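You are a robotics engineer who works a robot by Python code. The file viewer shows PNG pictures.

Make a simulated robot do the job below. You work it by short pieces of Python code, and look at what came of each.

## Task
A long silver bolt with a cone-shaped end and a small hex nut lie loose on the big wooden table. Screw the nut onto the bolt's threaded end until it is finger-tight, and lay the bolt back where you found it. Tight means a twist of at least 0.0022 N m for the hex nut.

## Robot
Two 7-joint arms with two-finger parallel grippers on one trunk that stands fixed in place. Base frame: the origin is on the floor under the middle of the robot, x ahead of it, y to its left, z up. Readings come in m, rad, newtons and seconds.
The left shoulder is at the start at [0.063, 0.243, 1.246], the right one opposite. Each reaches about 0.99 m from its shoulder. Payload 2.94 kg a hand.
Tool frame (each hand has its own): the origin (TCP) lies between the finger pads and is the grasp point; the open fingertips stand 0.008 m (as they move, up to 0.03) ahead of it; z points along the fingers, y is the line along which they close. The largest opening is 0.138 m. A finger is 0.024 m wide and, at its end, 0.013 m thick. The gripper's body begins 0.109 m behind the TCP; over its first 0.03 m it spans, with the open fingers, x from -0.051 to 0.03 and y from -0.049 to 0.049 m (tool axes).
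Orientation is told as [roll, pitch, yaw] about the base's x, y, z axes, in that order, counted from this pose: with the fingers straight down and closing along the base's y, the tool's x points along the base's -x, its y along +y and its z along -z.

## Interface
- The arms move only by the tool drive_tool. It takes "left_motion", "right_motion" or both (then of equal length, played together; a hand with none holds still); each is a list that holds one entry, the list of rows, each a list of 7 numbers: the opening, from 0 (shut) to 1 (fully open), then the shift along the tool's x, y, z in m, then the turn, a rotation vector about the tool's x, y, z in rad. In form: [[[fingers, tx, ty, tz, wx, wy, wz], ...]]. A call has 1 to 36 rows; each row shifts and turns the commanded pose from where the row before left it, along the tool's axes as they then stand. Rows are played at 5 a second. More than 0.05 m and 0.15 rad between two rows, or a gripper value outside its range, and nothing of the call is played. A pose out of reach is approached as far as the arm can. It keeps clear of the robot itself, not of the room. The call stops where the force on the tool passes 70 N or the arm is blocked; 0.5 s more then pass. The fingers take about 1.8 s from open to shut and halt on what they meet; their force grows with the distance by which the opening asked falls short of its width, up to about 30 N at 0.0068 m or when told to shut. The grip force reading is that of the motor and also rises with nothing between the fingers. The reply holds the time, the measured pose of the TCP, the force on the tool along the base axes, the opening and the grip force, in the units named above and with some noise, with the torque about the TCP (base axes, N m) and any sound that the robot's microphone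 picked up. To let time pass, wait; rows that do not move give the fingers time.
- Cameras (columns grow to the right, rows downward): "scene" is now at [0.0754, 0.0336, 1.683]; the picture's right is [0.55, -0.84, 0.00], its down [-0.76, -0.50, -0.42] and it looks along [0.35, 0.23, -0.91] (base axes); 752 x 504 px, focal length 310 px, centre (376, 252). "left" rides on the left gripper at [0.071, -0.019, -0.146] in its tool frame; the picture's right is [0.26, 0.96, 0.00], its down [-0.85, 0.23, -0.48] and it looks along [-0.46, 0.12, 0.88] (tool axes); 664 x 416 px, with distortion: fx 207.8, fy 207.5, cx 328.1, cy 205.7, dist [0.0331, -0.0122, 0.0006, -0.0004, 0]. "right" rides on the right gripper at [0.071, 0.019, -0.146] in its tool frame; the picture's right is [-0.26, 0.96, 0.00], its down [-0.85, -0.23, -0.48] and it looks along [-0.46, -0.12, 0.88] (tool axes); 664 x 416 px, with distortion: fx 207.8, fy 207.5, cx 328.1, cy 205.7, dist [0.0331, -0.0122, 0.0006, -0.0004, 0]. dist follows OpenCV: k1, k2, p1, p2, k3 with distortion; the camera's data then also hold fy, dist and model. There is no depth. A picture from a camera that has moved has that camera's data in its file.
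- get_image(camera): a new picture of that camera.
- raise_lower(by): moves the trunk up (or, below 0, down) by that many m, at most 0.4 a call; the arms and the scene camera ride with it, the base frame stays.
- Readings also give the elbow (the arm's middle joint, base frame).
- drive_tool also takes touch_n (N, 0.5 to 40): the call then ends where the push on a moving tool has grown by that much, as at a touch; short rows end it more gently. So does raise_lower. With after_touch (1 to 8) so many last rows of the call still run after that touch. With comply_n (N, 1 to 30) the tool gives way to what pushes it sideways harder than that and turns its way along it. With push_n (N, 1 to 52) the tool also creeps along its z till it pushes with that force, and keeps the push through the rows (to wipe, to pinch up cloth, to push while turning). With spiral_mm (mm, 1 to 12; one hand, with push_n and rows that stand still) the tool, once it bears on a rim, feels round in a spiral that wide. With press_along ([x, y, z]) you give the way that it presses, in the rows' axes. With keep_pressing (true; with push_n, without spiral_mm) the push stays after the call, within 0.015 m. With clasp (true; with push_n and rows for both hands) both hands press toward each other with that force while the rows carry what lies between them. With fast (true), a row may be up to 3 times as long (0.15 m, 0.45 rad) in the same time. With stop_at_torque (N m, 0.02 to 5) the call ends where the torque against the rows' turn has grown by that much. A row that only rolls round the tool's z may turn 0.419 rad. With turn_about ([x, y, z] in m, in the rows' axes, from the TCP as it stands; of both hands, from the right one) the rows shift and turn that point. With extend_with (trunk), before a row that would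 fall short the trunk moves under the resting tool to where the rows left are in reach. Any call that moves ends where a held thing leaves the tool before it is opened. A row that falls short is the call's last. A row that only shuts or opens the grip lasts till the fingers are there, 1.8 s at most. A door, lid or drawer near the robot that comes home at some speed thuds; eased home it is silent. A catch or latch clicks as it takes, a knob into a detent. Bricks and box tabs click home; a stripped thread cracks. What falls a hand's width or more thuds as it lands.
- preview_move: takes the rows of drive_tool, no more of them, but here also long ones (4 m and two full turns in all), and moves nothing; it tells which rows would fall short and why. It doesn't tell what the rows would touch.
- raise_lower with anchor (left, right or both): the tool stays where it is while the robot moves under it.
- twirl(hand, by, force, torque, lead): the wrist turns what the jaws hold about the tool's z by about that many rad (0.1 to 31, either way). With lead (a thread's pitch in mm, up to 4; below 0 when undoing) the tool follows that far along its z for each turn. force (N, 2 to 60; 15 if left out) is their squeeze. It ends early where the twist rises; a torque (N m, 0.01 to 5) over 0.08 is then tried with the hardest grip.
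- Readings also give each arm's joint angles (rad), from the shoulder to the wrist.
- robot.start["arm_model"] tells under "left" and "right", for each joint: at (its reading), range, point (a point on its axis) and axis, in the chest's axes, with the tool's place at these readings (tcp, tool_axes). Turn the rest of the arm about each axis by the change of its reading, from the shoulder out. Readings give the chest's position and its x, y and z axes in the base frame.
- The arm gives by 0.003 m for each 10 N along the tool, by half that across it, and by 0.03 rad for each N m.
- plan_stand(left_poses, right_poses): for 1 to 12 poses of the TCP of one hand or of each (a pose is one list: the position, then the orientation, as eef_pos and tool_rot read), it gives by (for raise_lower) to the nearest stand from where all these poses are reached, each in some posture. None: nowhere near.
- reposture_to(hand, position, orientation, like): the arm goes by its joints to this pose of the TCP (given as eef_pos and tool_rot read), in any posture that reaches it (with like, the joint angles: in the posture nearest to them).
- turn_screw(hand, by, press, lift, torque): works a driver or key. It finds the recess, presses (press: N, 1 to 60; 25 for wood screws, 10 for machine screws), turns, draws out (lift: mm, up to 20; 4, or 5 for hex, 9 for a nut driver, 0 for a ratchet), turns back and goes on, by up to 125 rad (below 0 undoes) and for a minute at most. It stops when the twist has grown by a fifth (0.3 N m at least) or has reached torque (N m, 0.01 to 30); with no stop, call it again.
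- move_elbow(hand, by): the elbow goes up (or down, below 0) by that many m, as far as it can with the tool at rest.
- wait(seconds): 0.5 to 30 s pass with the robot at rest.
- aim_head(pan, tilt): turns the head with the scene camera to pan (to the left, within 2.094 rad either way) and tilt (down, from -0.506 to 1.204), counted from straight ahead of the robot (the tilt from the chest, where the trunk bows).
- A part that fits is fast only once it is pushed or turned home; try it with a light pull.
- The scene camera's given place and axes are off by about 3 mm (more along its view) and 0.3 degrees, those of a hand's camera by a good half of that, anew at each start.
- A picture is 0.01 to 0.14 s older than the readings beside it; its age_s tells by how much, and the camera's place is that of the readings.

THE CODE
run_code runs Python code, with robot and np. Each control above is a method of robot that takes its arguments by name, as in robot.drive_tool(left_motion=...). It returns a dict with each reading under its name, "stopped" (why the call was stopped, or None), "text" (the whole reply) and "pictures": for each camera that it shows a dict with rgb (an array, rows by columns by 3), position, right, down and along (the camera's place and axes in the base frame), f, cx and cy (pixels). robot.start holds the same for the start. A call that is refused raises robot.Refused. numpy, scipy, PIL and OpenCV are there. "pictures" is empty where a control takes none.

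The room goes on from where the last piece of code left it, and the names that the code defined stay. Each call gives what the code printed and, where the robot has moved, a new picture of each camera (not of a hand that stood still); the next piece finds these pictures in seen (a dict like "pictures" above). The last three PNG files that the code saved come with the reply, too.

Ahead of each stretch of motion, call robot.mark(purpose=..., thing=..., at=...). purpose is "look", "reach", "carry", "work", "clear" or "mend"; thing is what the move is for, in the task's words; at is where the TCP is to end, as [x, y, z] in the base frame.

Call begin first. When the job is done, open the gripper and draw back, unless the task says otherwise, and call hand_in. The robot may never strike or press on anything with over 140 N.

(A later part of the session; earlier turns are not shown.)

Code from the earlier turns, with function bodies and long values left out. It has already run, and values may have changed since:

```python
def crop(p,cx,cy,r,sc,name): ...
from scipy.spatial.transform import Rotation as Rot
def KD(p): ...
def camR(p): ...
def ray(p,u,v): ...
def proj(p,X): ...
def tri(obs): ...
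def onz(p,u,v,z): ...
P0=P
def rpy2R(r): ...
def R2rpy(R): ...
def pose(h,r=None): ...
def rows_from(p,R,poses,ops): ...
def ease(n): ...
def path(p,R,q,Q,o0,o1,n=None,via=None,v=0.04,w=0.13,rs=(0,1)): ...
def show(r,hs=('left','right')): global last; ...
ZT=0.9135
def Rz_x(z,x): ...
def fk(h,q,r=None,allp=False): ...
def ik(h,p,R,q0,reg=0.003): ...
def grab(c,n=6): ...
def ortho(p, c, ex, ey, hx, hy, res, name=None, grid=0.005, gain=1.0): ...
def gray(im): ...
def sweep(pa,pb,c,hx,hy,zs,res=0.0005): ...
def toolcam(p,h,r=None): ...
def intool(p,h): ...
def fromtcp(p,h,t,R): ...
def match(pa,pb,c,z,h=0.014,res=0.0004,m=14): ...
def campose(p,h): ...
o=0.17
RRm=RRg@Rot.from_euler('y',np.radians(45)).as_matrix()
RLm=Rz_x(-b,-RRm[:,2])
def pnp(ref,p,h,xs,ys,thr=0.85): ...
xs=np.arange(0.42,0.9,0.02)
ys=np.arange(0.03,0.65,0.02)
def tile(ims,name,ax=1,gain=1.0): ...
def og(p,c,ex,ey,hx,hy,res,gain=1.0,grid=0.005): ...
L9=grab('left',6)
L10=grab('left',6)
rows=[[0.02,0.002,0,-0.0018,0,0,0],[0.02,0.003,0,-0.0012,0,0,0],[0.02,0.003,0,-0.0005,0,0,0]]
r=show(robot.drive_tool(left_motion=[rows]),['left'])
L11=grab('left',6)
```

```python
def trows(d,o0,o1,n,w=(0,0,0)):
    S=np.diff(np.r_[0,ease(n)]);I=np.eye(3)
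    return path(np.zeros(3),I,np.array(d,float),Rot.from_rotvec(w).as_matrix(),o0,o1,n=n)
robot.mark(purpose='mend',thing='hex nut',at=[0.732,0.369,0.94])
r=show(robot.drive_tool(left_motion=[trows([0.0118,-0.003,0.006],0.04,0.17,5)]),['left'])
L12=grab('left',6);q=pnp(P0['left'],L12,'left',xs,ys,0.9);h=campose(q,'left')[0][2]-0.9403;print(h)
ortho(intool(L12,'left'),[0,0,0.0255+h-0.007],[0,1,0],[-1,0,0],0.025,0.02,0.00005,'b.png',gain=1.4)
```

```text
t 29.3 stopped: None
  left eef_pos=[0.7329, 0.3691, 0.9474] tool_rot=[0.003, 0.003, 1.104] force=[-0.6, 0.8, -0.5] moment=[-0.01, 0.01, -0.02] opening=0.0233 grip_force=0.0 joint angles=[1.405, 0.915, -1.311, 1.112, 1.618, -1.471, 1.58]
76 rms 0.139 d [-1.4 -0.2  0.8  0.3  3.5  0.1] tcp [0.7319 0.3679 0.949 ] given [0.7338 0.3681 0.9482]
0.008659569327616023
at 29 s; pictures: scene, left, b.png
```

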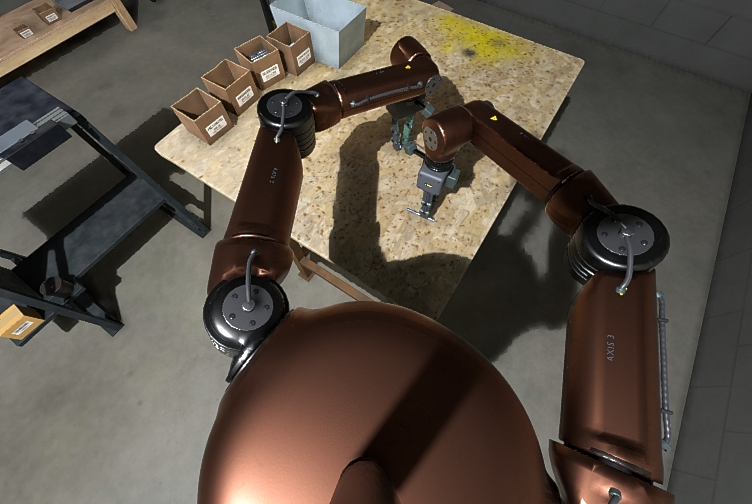

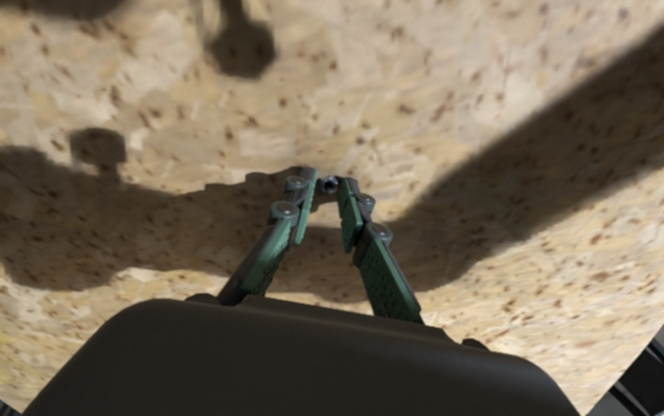

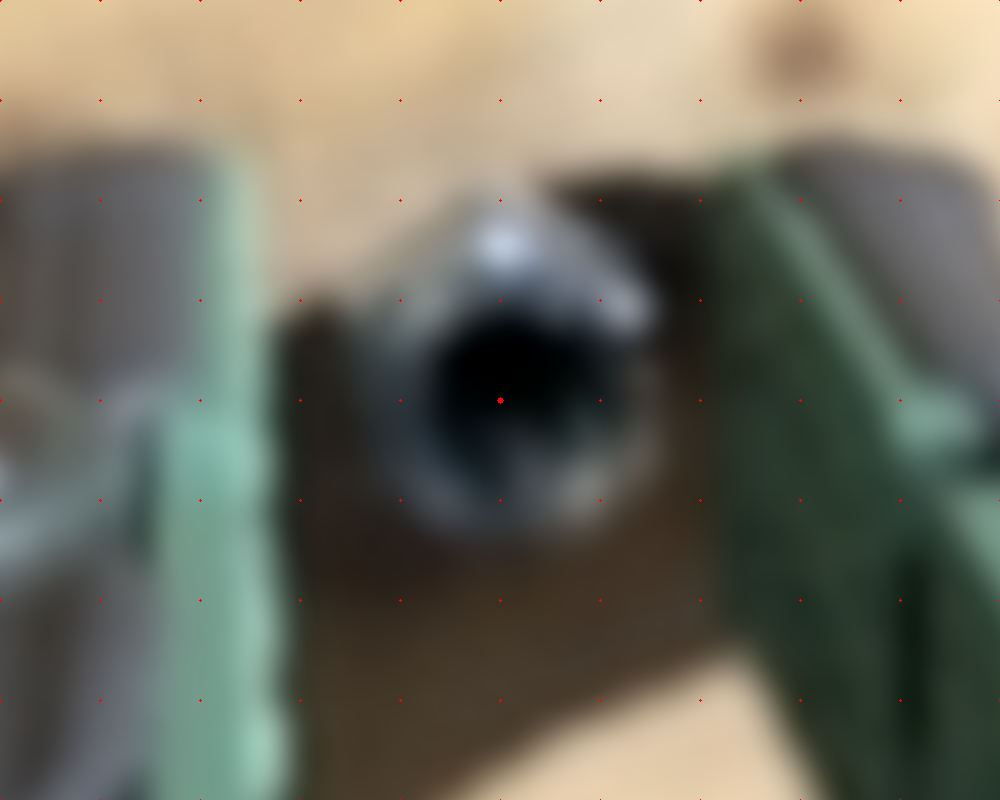

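```python
rows=[[o,-0.0006,0.0005,0.003,0,0,0],[o,-0.0006,0.0005,0.0028,0,0,0],[o,0,0,0.0012,0,0,0]]+[[o,0,0,0.0006,0,0,0]]*12
r=show(robot.drive_tool(left_motion=[rows],touch_n=4),['left'])
L13=grab('left',6);q=pnp(P0['left'],L13,'left',xs,ys,0.9)
ortho(intool(L13,'left'),[0,0,0.0185],[0,1,0],[-1,0,0],0.025,0.02,0.00005,'b.png',gain=1.6)
```

```text
t 32.1 stopped: stopped in row 11 (left hand): the force on the tool changed by as much as was asked; the commanded pose now lies on the row's line, as far along as the tool got
  left eef_pos=[0.7332, 0.3695, 0.9391] tool_rot=[0.006, 0.003, 1.101] force=[-1.5, -0.6, 1.2] moment=[0.0, 0.0, 0.01] opening=0.0228 grip_force=0.1 joint angles=[1.391, 0.908, -1.309, 1.103, 1.611, -1.461, 1.573]
75 rms 0.111 d [-1.  -0.4  1.2 -0.   1.2  0.4] tcp [0.732  0.3689 0.9401] given [0.7333 0.3693 0.9389]
at 32 s; pictures: scene, left, b.png
```

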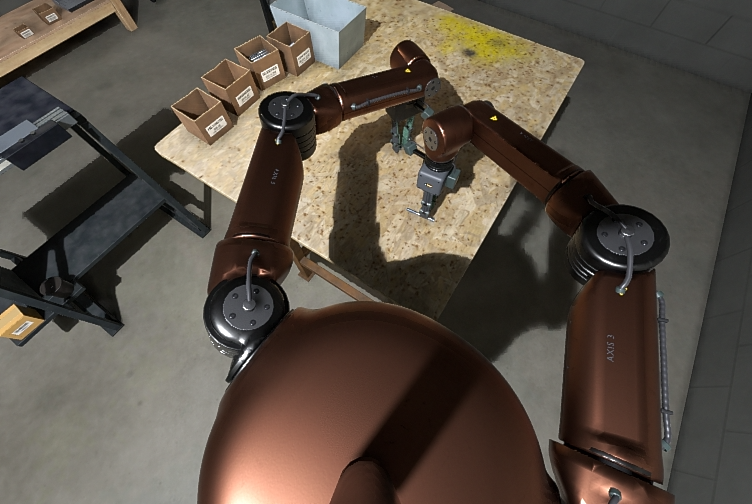

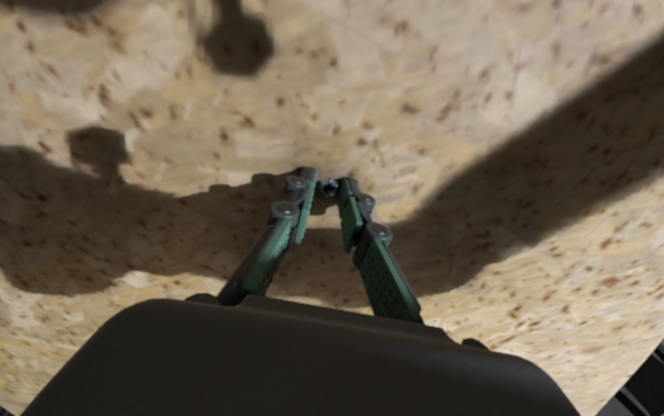

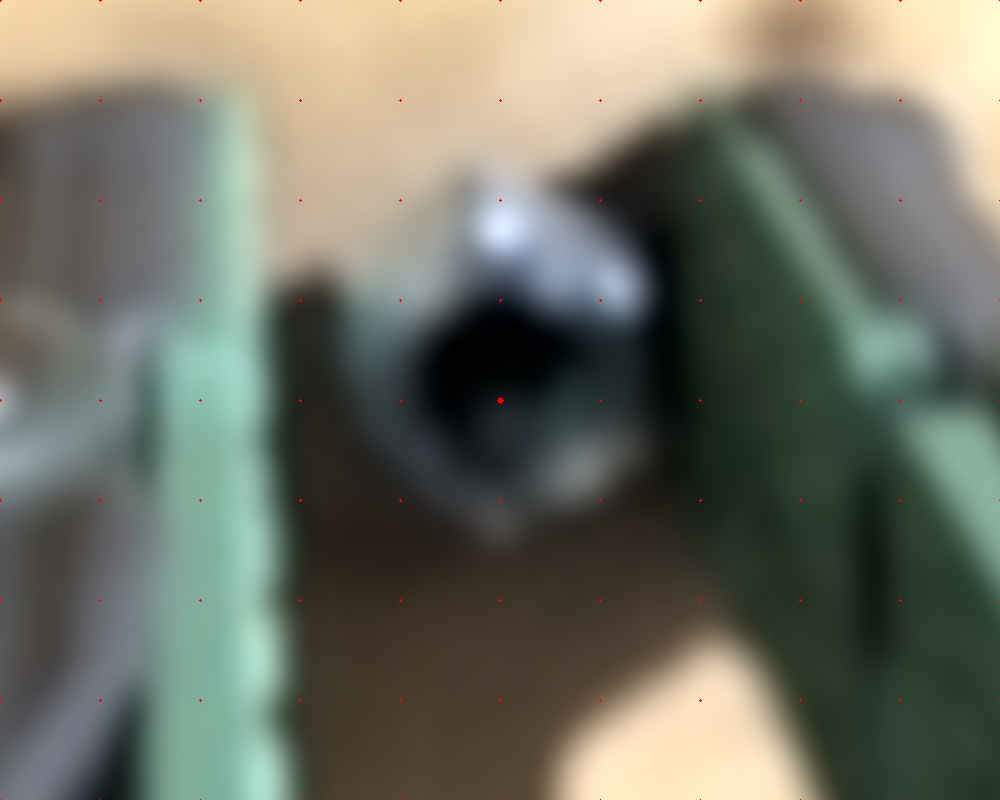

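```python
GN=0.074
rows=[[0.145,0,0.0003,-0.0001,0,0,0],[0.12,0,0.0003,0,0,0,0],[0.097,0,0,0,0,0,0],[GN,0,0,0,0,0,0],[GN,0,0,0,0,0,0]]
r=show(robot.drive_tool(left_motion=[rows]),['left']);print(r.get('left_mean force'))
L14=grab('left',6);q=pnp(P0['left'],L14,'left',xs,ys,0.9)
ortho(intool(L14,'left'),[0,0,0.0185],[0,1,0],[-1,0,0],0.025,0.02,0.00005,'b.png',gain=1.6)
```

```text
t 33.5 stopped: None
  left eef_pos=[0.7324, 0.3704, 0.9394] tool_rot=[0.006, 0.003, 1.101] force=[0.2, 0.2, -0.1] moment=[0.01, 0.0, -0.01] opening=0.0146 grip_force=15.1 joint angles=[1.391, 0.911, -1.307, 1.108, 1.611, -1.461, 1.576]
[-0.02, -0.12, -0.05]
77 rms 0.109 d [-1.1 -0.3  1.2 -0.2  1.3  0.5] tcp [0.7314 0.3689 0.9406] given [0.7327 0.3692 0.9394]
at 34 s; pictures: scene, left, b.png
```

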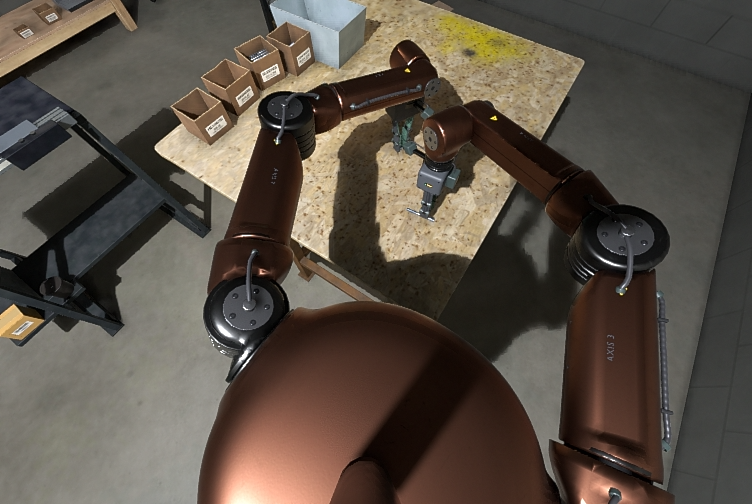

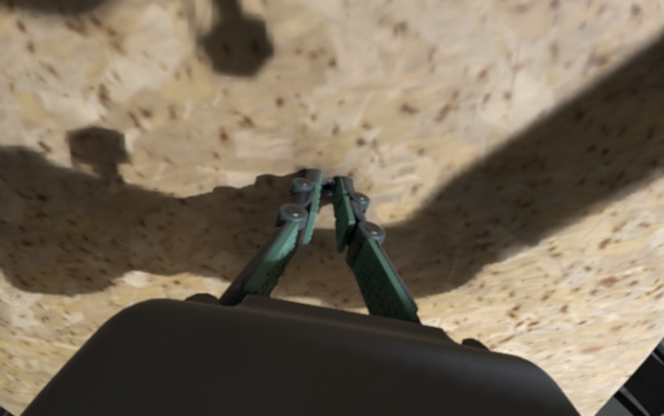

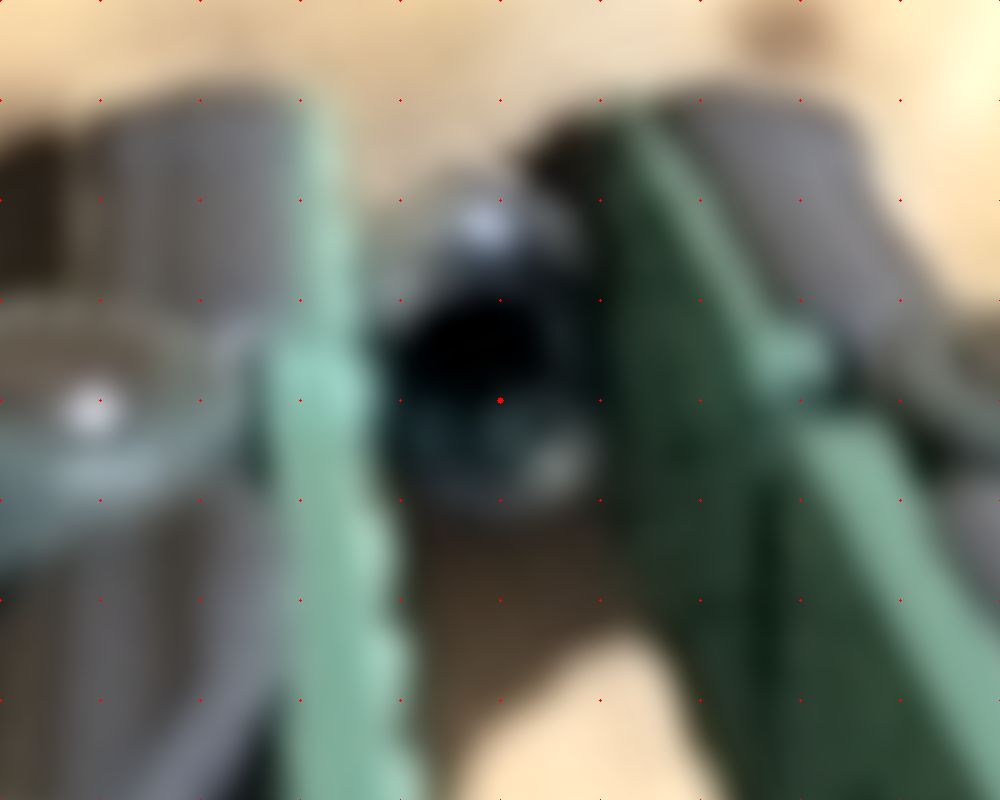

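```python
robot.mark(purpose='carry',thing='hex nut',at=[0.732,0.37,0.955])
r=show(robot.drive_tool(left_motion=[trows([0,0,-0.015],GN,GN,4)]),['left'])
L15=grab('left',6)
def nutview(p,g=1.6): return og(intool(p,'left'),[0.002,0,0.0185],[0,1,0],[-1,0,0],0.0125,0.0175,0.00005,g)
tile([nutview(L14),nutview(L15)],'a.png')
R3=grab('right',6)
ortho(intool(R3,'right'),[0.015,0,0.9765-ZT-0.0055],[1,0,0],[0,1,0],0.055,0.025,0.0001,'b.png',gain=1.5)
ortho(intool(R3,'right'),[0.0,0,0.0255],[1,0,0],[0,1,0],0.03,0.025,0.0001,'c.png',gain=1.8)
```

```text
t 34.7 stopped: None
  left eef_pos=[0.7324, 0.3683, 0.954] tool_rot=[0.006, 0.004, 1.101] force=[0.7, 0.8, 0.1] moment=[0.0, -0.04, 0.0] opening=0.0146 grip_force=15.5 joint angles=[1.407, 0.92, -1.299, 1.115, 1.616, -1.484, 1.58]
at 35 s; pictures: scene, left, a.png, b.png, c.png
```

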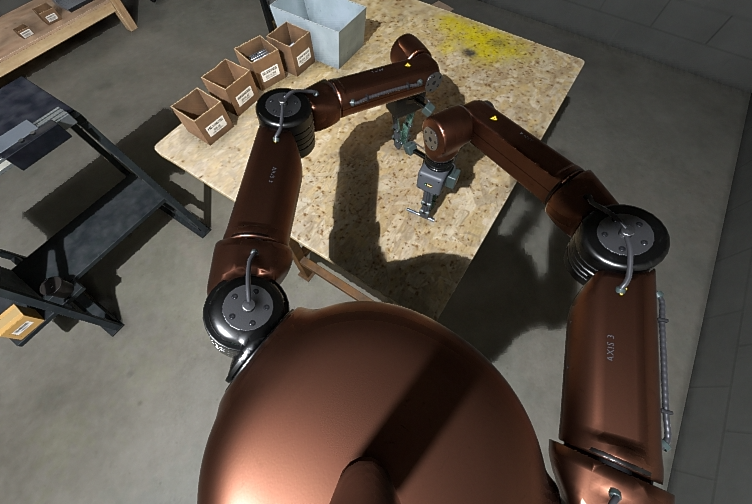

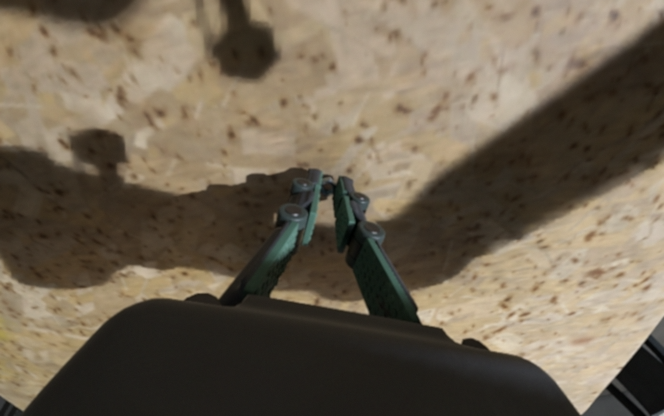

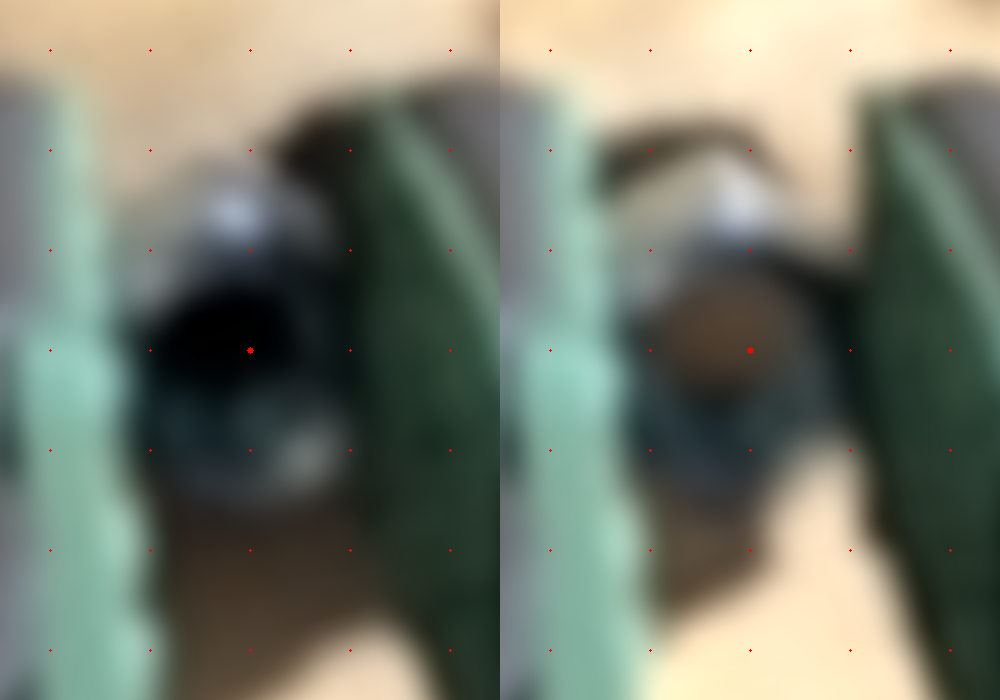

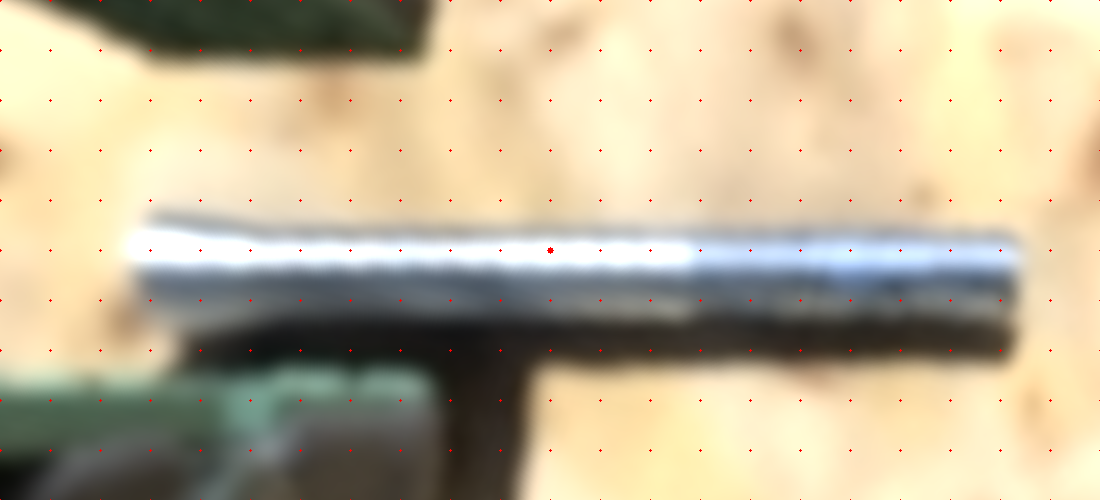

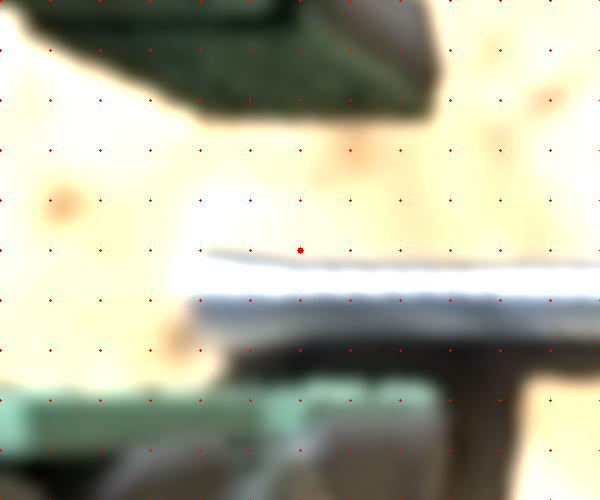

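```python
robot.mark(purpose='reach',thing='bolt',at=[0.5505,0.172,0.94])
ob=0.15
rows=[[0.18,0,0.0005,0.005,0,0,0],[0.17,0,0.0005,0.005,0,0,0],[0.16,0,0.0005,0.005,0,0,0],[ob,0,0.0005,0.005,0,0,0],[ob,0,0.0003,0.005,0,0,0],[ob,0,0,0.004,0,0,0],[ob,0,0,0.0025,0,0,0],[ob,0,0,0.0015,0,0,0]]+[[ob,0,0,0.0007,0,0,0]]*14
r=show(robot.drive_tool(right_motion=[rows],touch_n=4))
R4=grab('right',6);L16=grab('left',6);q=pnp(P0['left'],R4,'right',xs,ys,0.9)
tile([nutview(L15),nutview(L16)],'a.png')
ortho(intool(R4,'right'),[0.015,0,0.020],[1,0,0],[0,1,0],0.055,0.025,0.0001,'b.png',gain=1.3)
```

```text
t 38.8 stopped: stopped in row 18 (right hand): the force on the tool changed by as much as was asked; the commanded pose now lies on the row's line, as far along as the tool got
  left eef_pos=[0.7325, 0.3692, 0.9538] tool_rot=[0.006, 0.004, 1.101] force=[0.7, 0.2, -0.7] moment=[0.04, 0.04, -0.01] opening=0.0146 grip_force=14.5 joint angles=[1.407, 0.92, -1.299, 1.114, 1.616, -1.485, 1.578]
  right eef_pos=[0.5499, 0.1722, 0.9392] tool_rot=[-0.003, -0.021, -1.476] force=[1.8, 0.7, 0.9] moment=[0.05, -0.05, 0.02] opening=0.0198 grip_force=0.1 joint angles=[1.723, 0.148, -1.538, 0.934, -1.379, 1.393, -0.567]
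57 rms 0.091 d [-1.1 -2.1  1.6 -3.2  0.8  3.7] tcp [0.5502 0.1687 0.941 ] given [0.5511 0.1713 0.9391]
at 39 s; pictures: scene, right, a.png, b.png
```

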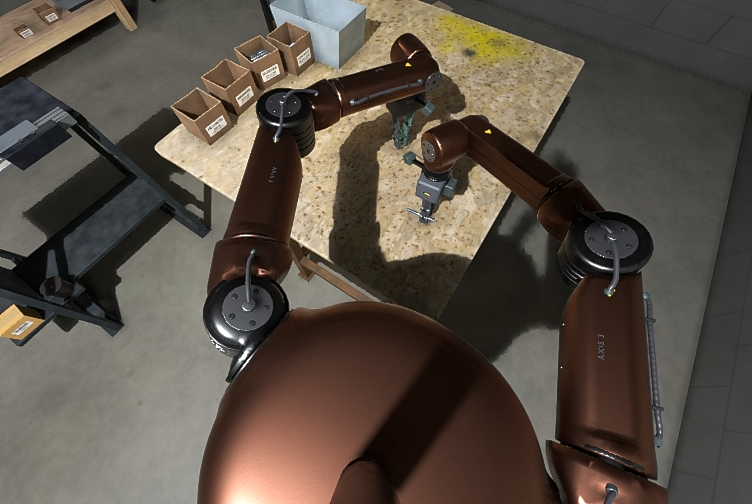

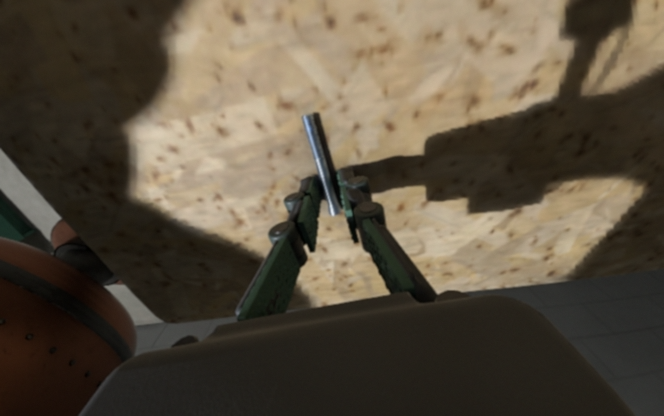

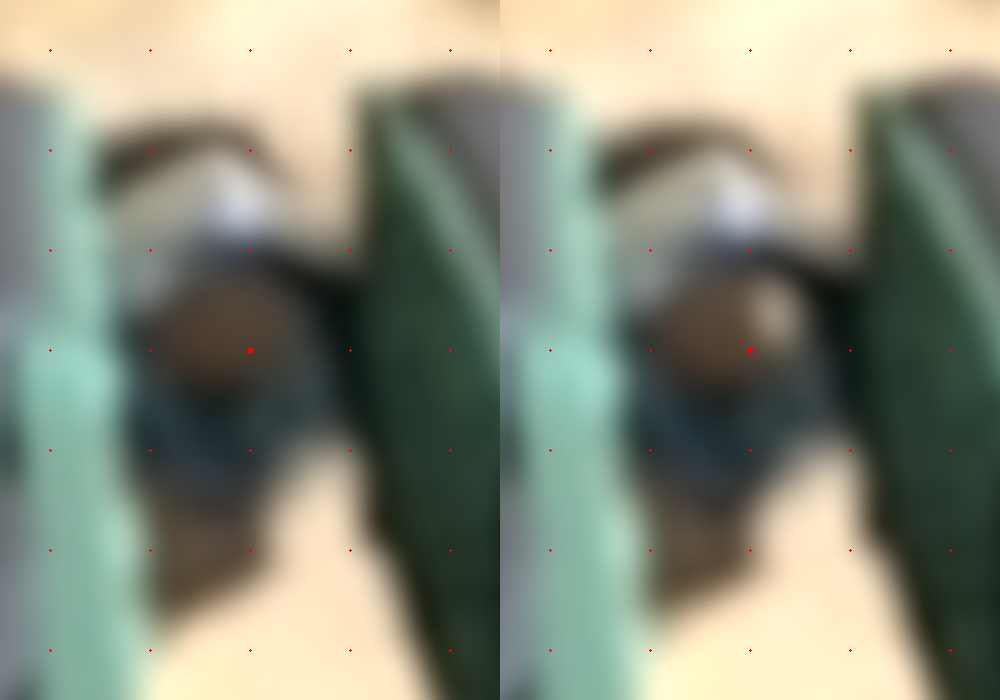

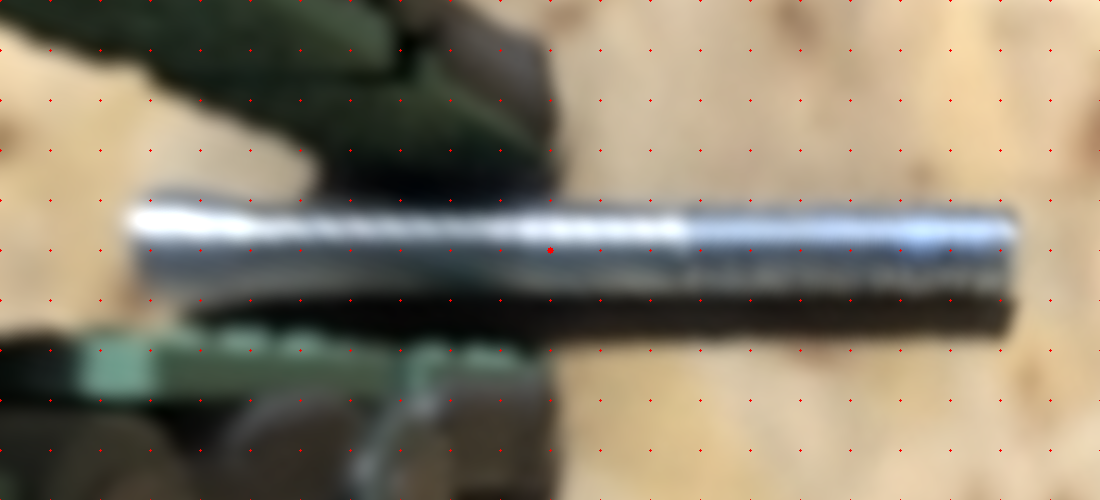

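```python
GBo=0.02
rows=[[0.12,0,0,0,0,0,0],[0.09,0,0,0,0,0,0],[0.06,0,0,0,0,0,0],[GBo,0,0,0,0,0,0],[GBo,0,0,0,0,0,0]]
r=show(robot.drive_tool(right_motion=[rows]));print(r.get('right_mean force'))
PICK=pose('right')
R5=grab('right',6);q=pnp(P0['left'],R5,'right',xs,ys,0.9)
ortho(intool(R5,'right'),[0.015,0,0.020],[1,0,0],[0,1,0],0.055,0.025,0.0001,'b.png',gain=1.3)
```

```text
t 40.4 stopped: None
  left eef_pos=[0.7326, 0.3685, 0.9533] tool_rot=[0.006, 0.003, 1.101] force=[0.8, -1.0, 0.1] moment=[0.03, -0.05, 0.0] opening=0.0146 grip_force=15.0 joint angles=[1.407, 0.922, -1.299, 1.117, 1.616, -1.484, 1.58]
  right eef_pos=[0.5514, 0.1717, 0.939] tool_rot=[-0.005, -0.021, -1.476] force=[0.6, -0.1, 0.8] moment=[0.0, -0.02, 0.0] opening=0.0092 grip_force=22.6 joint angles=[1.721, 0.15, -1.538, 0.935, -1.379, 1.393, -0.569]
[0.34, -0.03, 0.88]
44 rms 0.104 d [-1.2 -2.8  1.5 -2.8  0.   2.4] tcp [0.5504 0.1679 0.9408] given [0.5515 0.1712 0.9391]
at 40 s; pictures: scene, right, b.png
```

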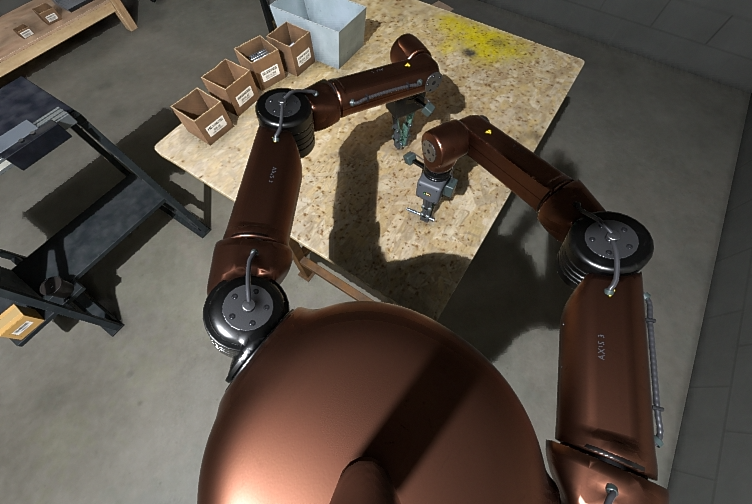

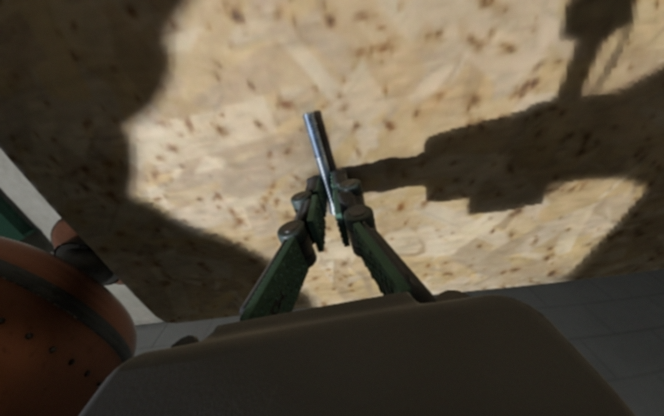

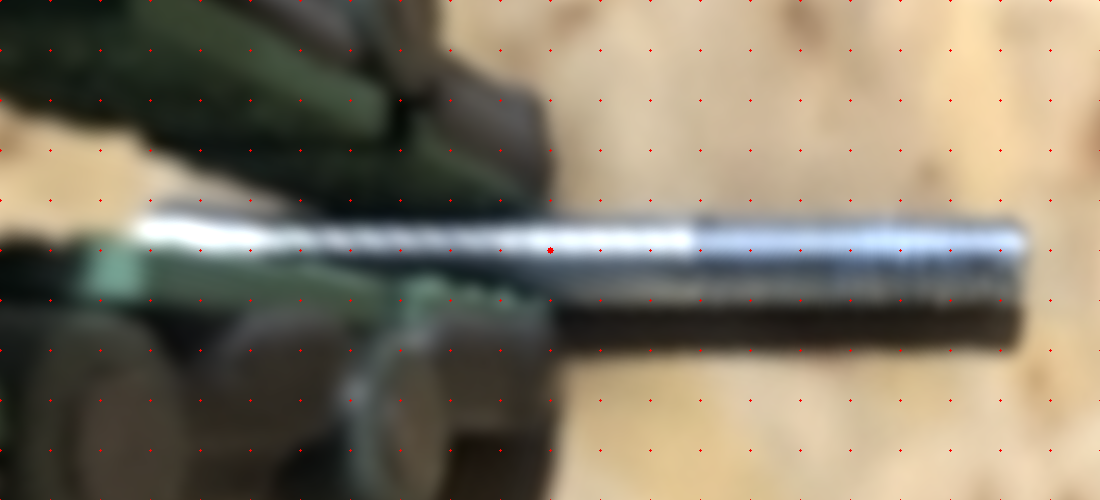

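```python
PRm=np.array([0.565,0.20,1.0])
tipm=PRm+RRm@np.array([0.0608,0,0.0205]);b=RRm[:,0]
PL1=tipm+b*(0.026+0.025)
pl,Rl=pose('left');pr,Rr=pose('right')
lr=path(pl,Rl,PL1,RLm,GN,GN,via=[pl+[-0.02,0,0.05],PL1+b*0.03+[0.03,0,0]],n=16);rr=path(pr,Rr,PRm,RRm,GBo,GBo,via=[pr+[0,0,0.05]],n=13,rs=(0.12,1))+[[GBo,0,0,0,0,0,0]]*3
for a in (np.array(lr),np.array(rr)): print(np.linalg.norm(a[:,1:4],axis=1).max(),np.linalg.norm(a[:,4:],axis=1).max())
pv=robot.preview_move(left_motion=[lr],right_motion=[rr])['text'];print(pv,PL1)
assert 'every row' in pv
robot.mark(purpose='carry',thing='hex nut and bolt',at=[float(x) for x in PL1])
r=show(robot.drive_tool(left_motion=[lr],right_motion=[rr]))
print([l for l in r['text'].split('\n') if 'allow' in l or 'heard' in l])
R6=grab('right',6);L17=grab('left',6)
def sideview(p,name,g=1.3): ortho(intool(p,'right'),[0.065,0,0.0205],[1,0,0],[0,1,0],0.055,0.025,0.0001,name,gain=g)
sideview(R6,'b.png')
ortho(intool(L17,'left'),[0.01,0,0.0185],[0,1,0],[-1,0,0],0.025,0.03,0.00007,'a.png',gain=1.3)
def rel():
    pl,Rl=pose('left');pr,Rr=pose('right')
    print('left tcp in right',Rr.T@(pl-pr),'nutface',Rr.T@(pl+Rl[:,2]*0.026-pr),'z',Rr.T@Rl[:,2],'x',Rr.T@Rl[:,0])
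rel()
```

```text
0.028230612515090698 0.09367179869419646
0.008687588815636787 0.1104574240166005
every row is in reach [0.5557 0.2931 1.0646]
t 44.0 stopped: None
  left eef_pos=[0.5558, 0.2924, 1.0641] tool_rot=[-0.004, 0.789, 1.672] force=[-0.2, 0.5, 0.1] moment=[0.01, 0.0, -0.02] opening=0.0146 grip_force=14.9 joint angles=[1.108, 1.541, -0.967, 1.836, 2.367, -1.105, 2.072]
  right eef_pos=[0.5631, 0.2003, 0.9984] tool_rot=[0.008, 0.782, -1.464] force=[-0.1, -0.3, 0.5] moment=[0.01, -0.02, -0.04] opening=0.0092 grip_force=22.0 joint angles=[1.36, 0.457, -1.197, 1.26, -1.241, 0.929, -0.82]
["left joints allow a turn about the tool's z of: [5.411, -1.047]", "right joints allow a turn about the tool's z of: [5.411, -2.094]"]
left tcp in right [0.1118 0.0024 0.0185] nutface [0.0858 0.0024 0.0185] z [-1.      0.     -0.0002] x [ 0.0002  0.0041 -1.    ]
at 44 s; pictures: scene, right, left, b.png, a.png
```

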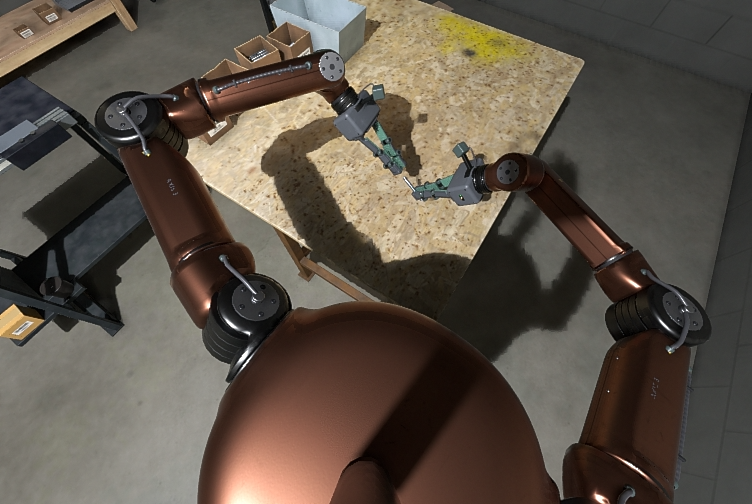

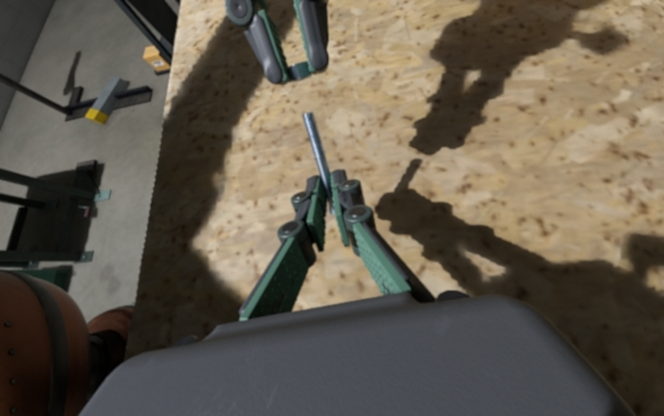

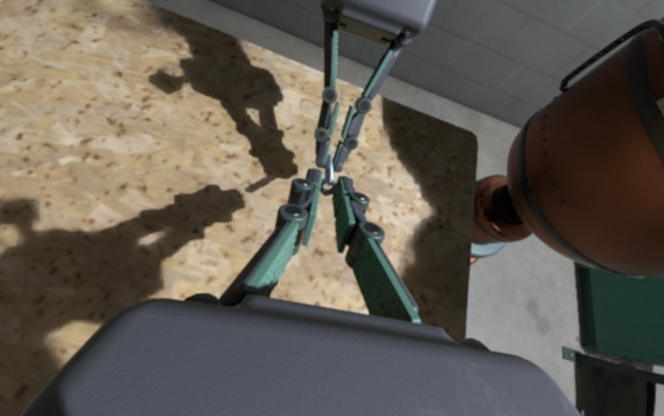

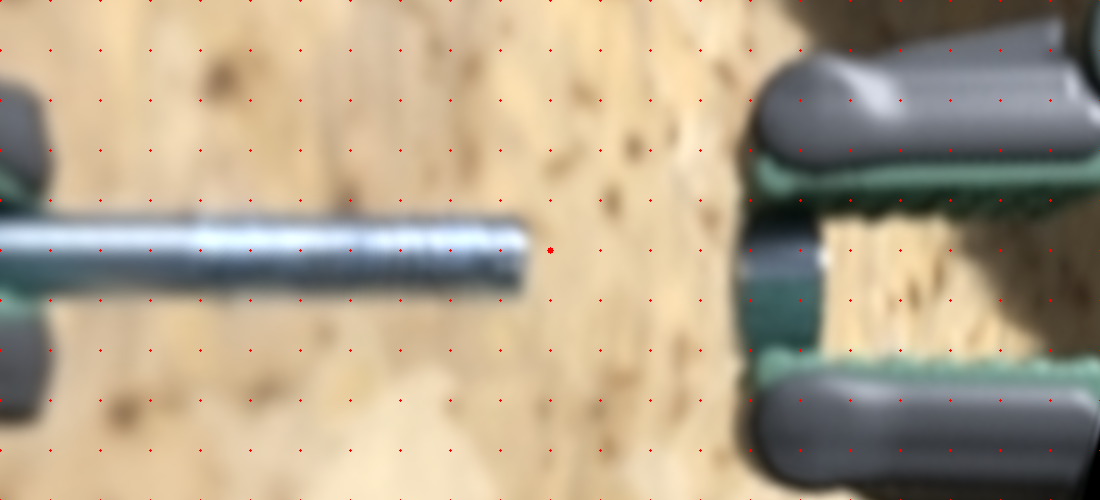

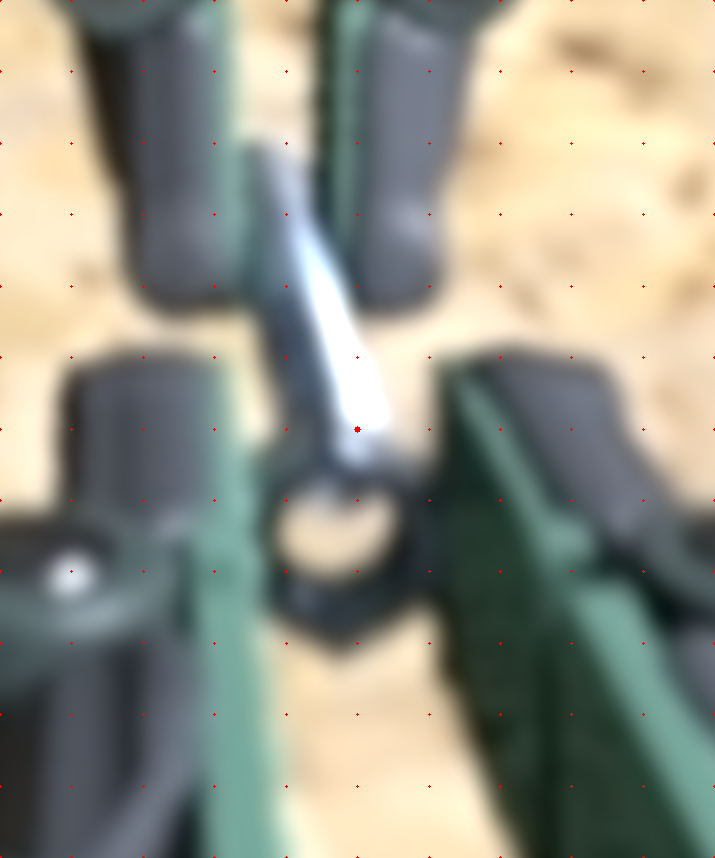

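```python
robot.mark(purpose='carry',thing='hex nut',at=[float(x) for x in PL1-b*0.022])
r=show(robot.drive_tool(left_motion=[trows([-0.004,0.0029,0.015],GN,GN,5)]));rel()
R7=grab('right',8);L18=grab('left',8)
def sideview(p,name,g=1.3,cx=0.06): ortho(intool(p,'right'),[cx,0,0.0215],[1,0,0],[0,1,0],0.03,0.015,0.00005,name,gain=g)
def endview(p,name,g=1.3): ortho(intool(p,'left'),[0.005,0,0.020],[0,1,0],[-1,0,0],0.015,0.02,0.00004,name,gain=g)
sideview(R7,'b.png');endview(L18,'a.png')
```

```text
t 45.4 stopped: None
  left eef_pos=[0.5526, 0.2842, 1.0516] tool_rot=[0.001, 0.788, 1.672] force=[0.1, 0.1, -0.6] moment=[-0.02, 0.01, 0.03] opening=0.0146 grip_force=15.2 joint angles=[1.093, 1.532, -0.974, 1.861, 2.351, -1.072, 2.079]
  right eef_pos=[0.5633, 0.2002, 0.9983] tool_rot=[0.008, 0.78, -1.464] force=[0.4, -0.1, -0.3] moment=[-0.04, 0.0, 0.0] opening=0.0092 grip_force=22.3 joint angles=[1.36, 0.457, -1.199, 1.262, -1.241, 0.929, -0.82]
left tcp in right [ 0.0977 -0.0019  0.0216] nutface [ 0.0717 -0.002   0.0217] z [-1.     -0.005   0.0028] x [-0.0028  0.0041 -1.    ]
at 45 s; pictures: scene, left, b.png, a.png
```

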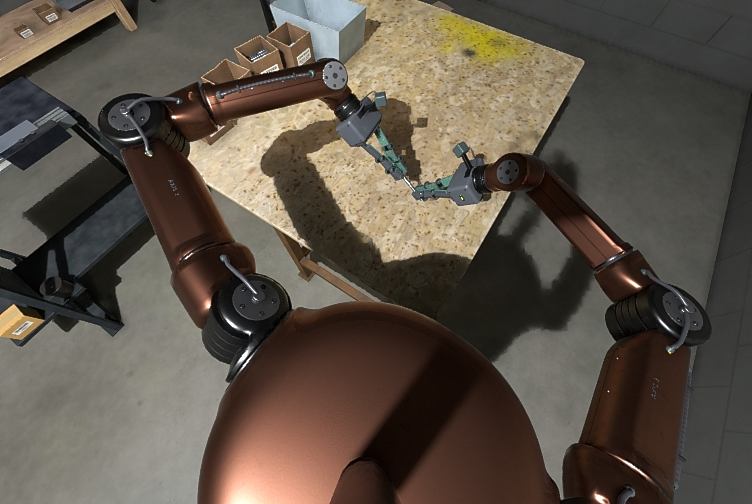

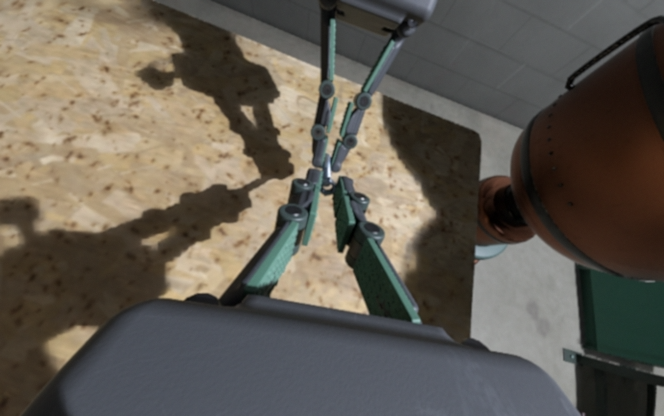

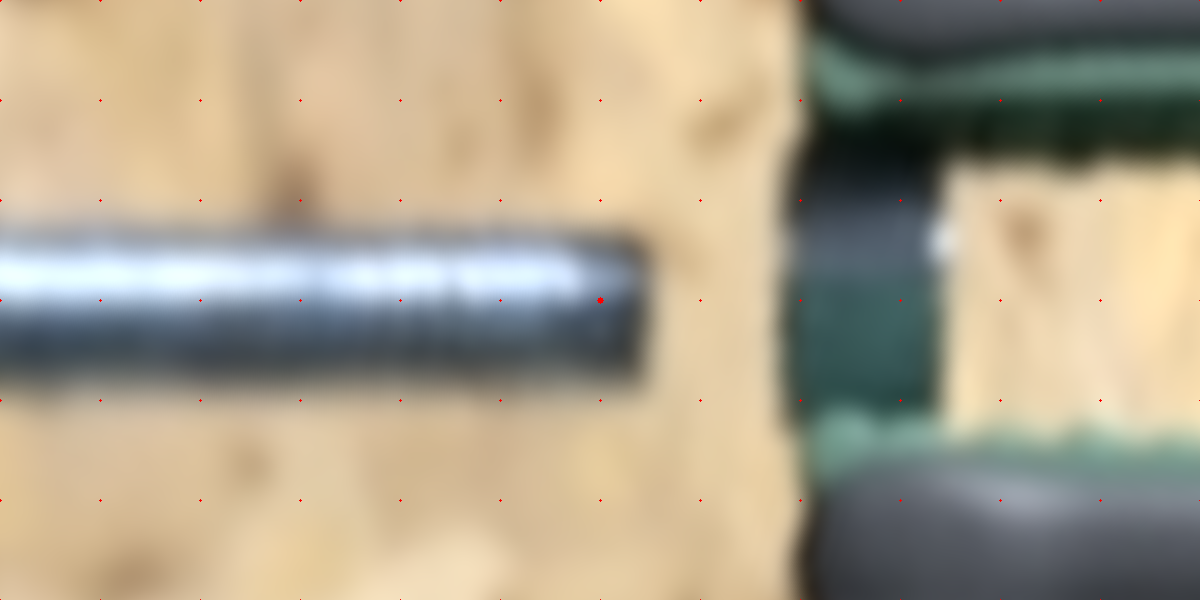

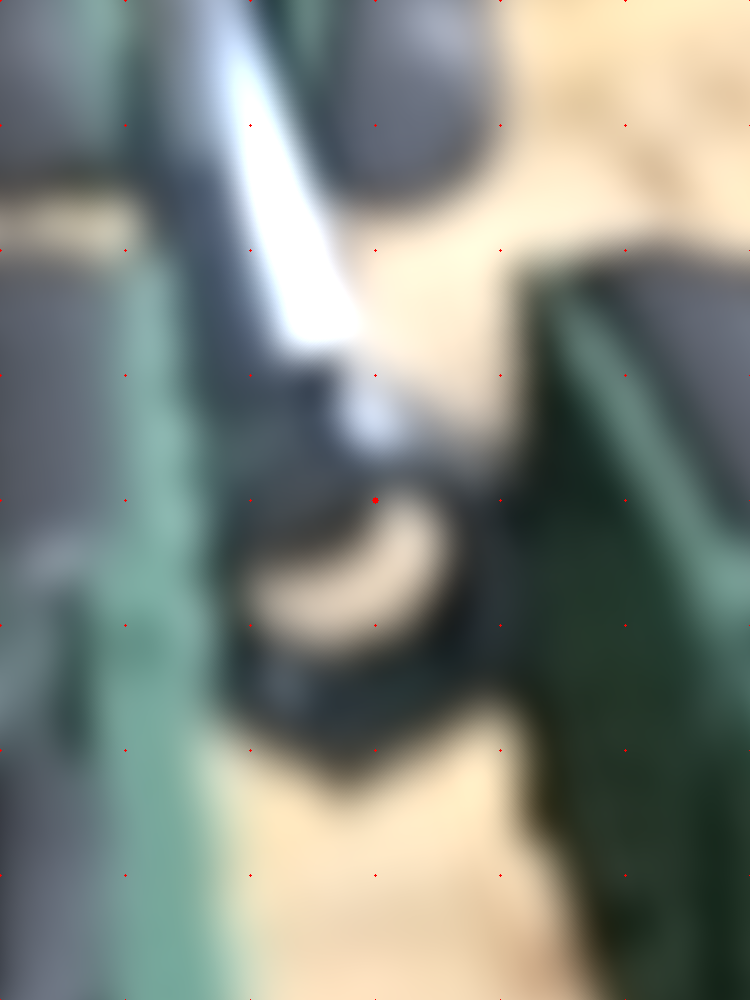

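```python
r=show(robot.drive_tool(left_motion=[trows([-0.0001,-0.001,0.005],GN,GN,3)]));rel()
R8=grab('right',8);L19=grab('left',8)
sideview(R8,'b.png');endview(L19,'a.png')
```

```text
t 46.2 stopped: None
  left eef_pos=[0.5549, 0.2837, 1.0486] tool_rot=[0.001, 0.788, 1.672] force=[-0.4, 0.2, 0.0] moment=[-0.03, -0.01, 0.0] opening=0.0146 grip_force=14.8 joint angles=[1.091, 1.524, -0.977, 1.857, 2.344, -1.066, 2.08]
  right eef_pos=[0.5633, 0.2002, 0.9983] tool_rot=[0.008, 0.78, -1.464] force=[0.0, 0.3, -0.5] moment=[-0.02, -0.01, -0.02] opening=0.0092 grip_force=22.0 joint angles=[1.36, 0.457, -1.199, 1.262, -1.241, 0.929, -0.82]
left tcp in right [0.095  0.0004 0.0233] nutface [0.069  0.0002 0.0233] z [-1.     -0.005   0.0028] x [-0.0028  0.0041 -1.    ]
at 46 s; pictures: scene, left, b.png, a.png
```

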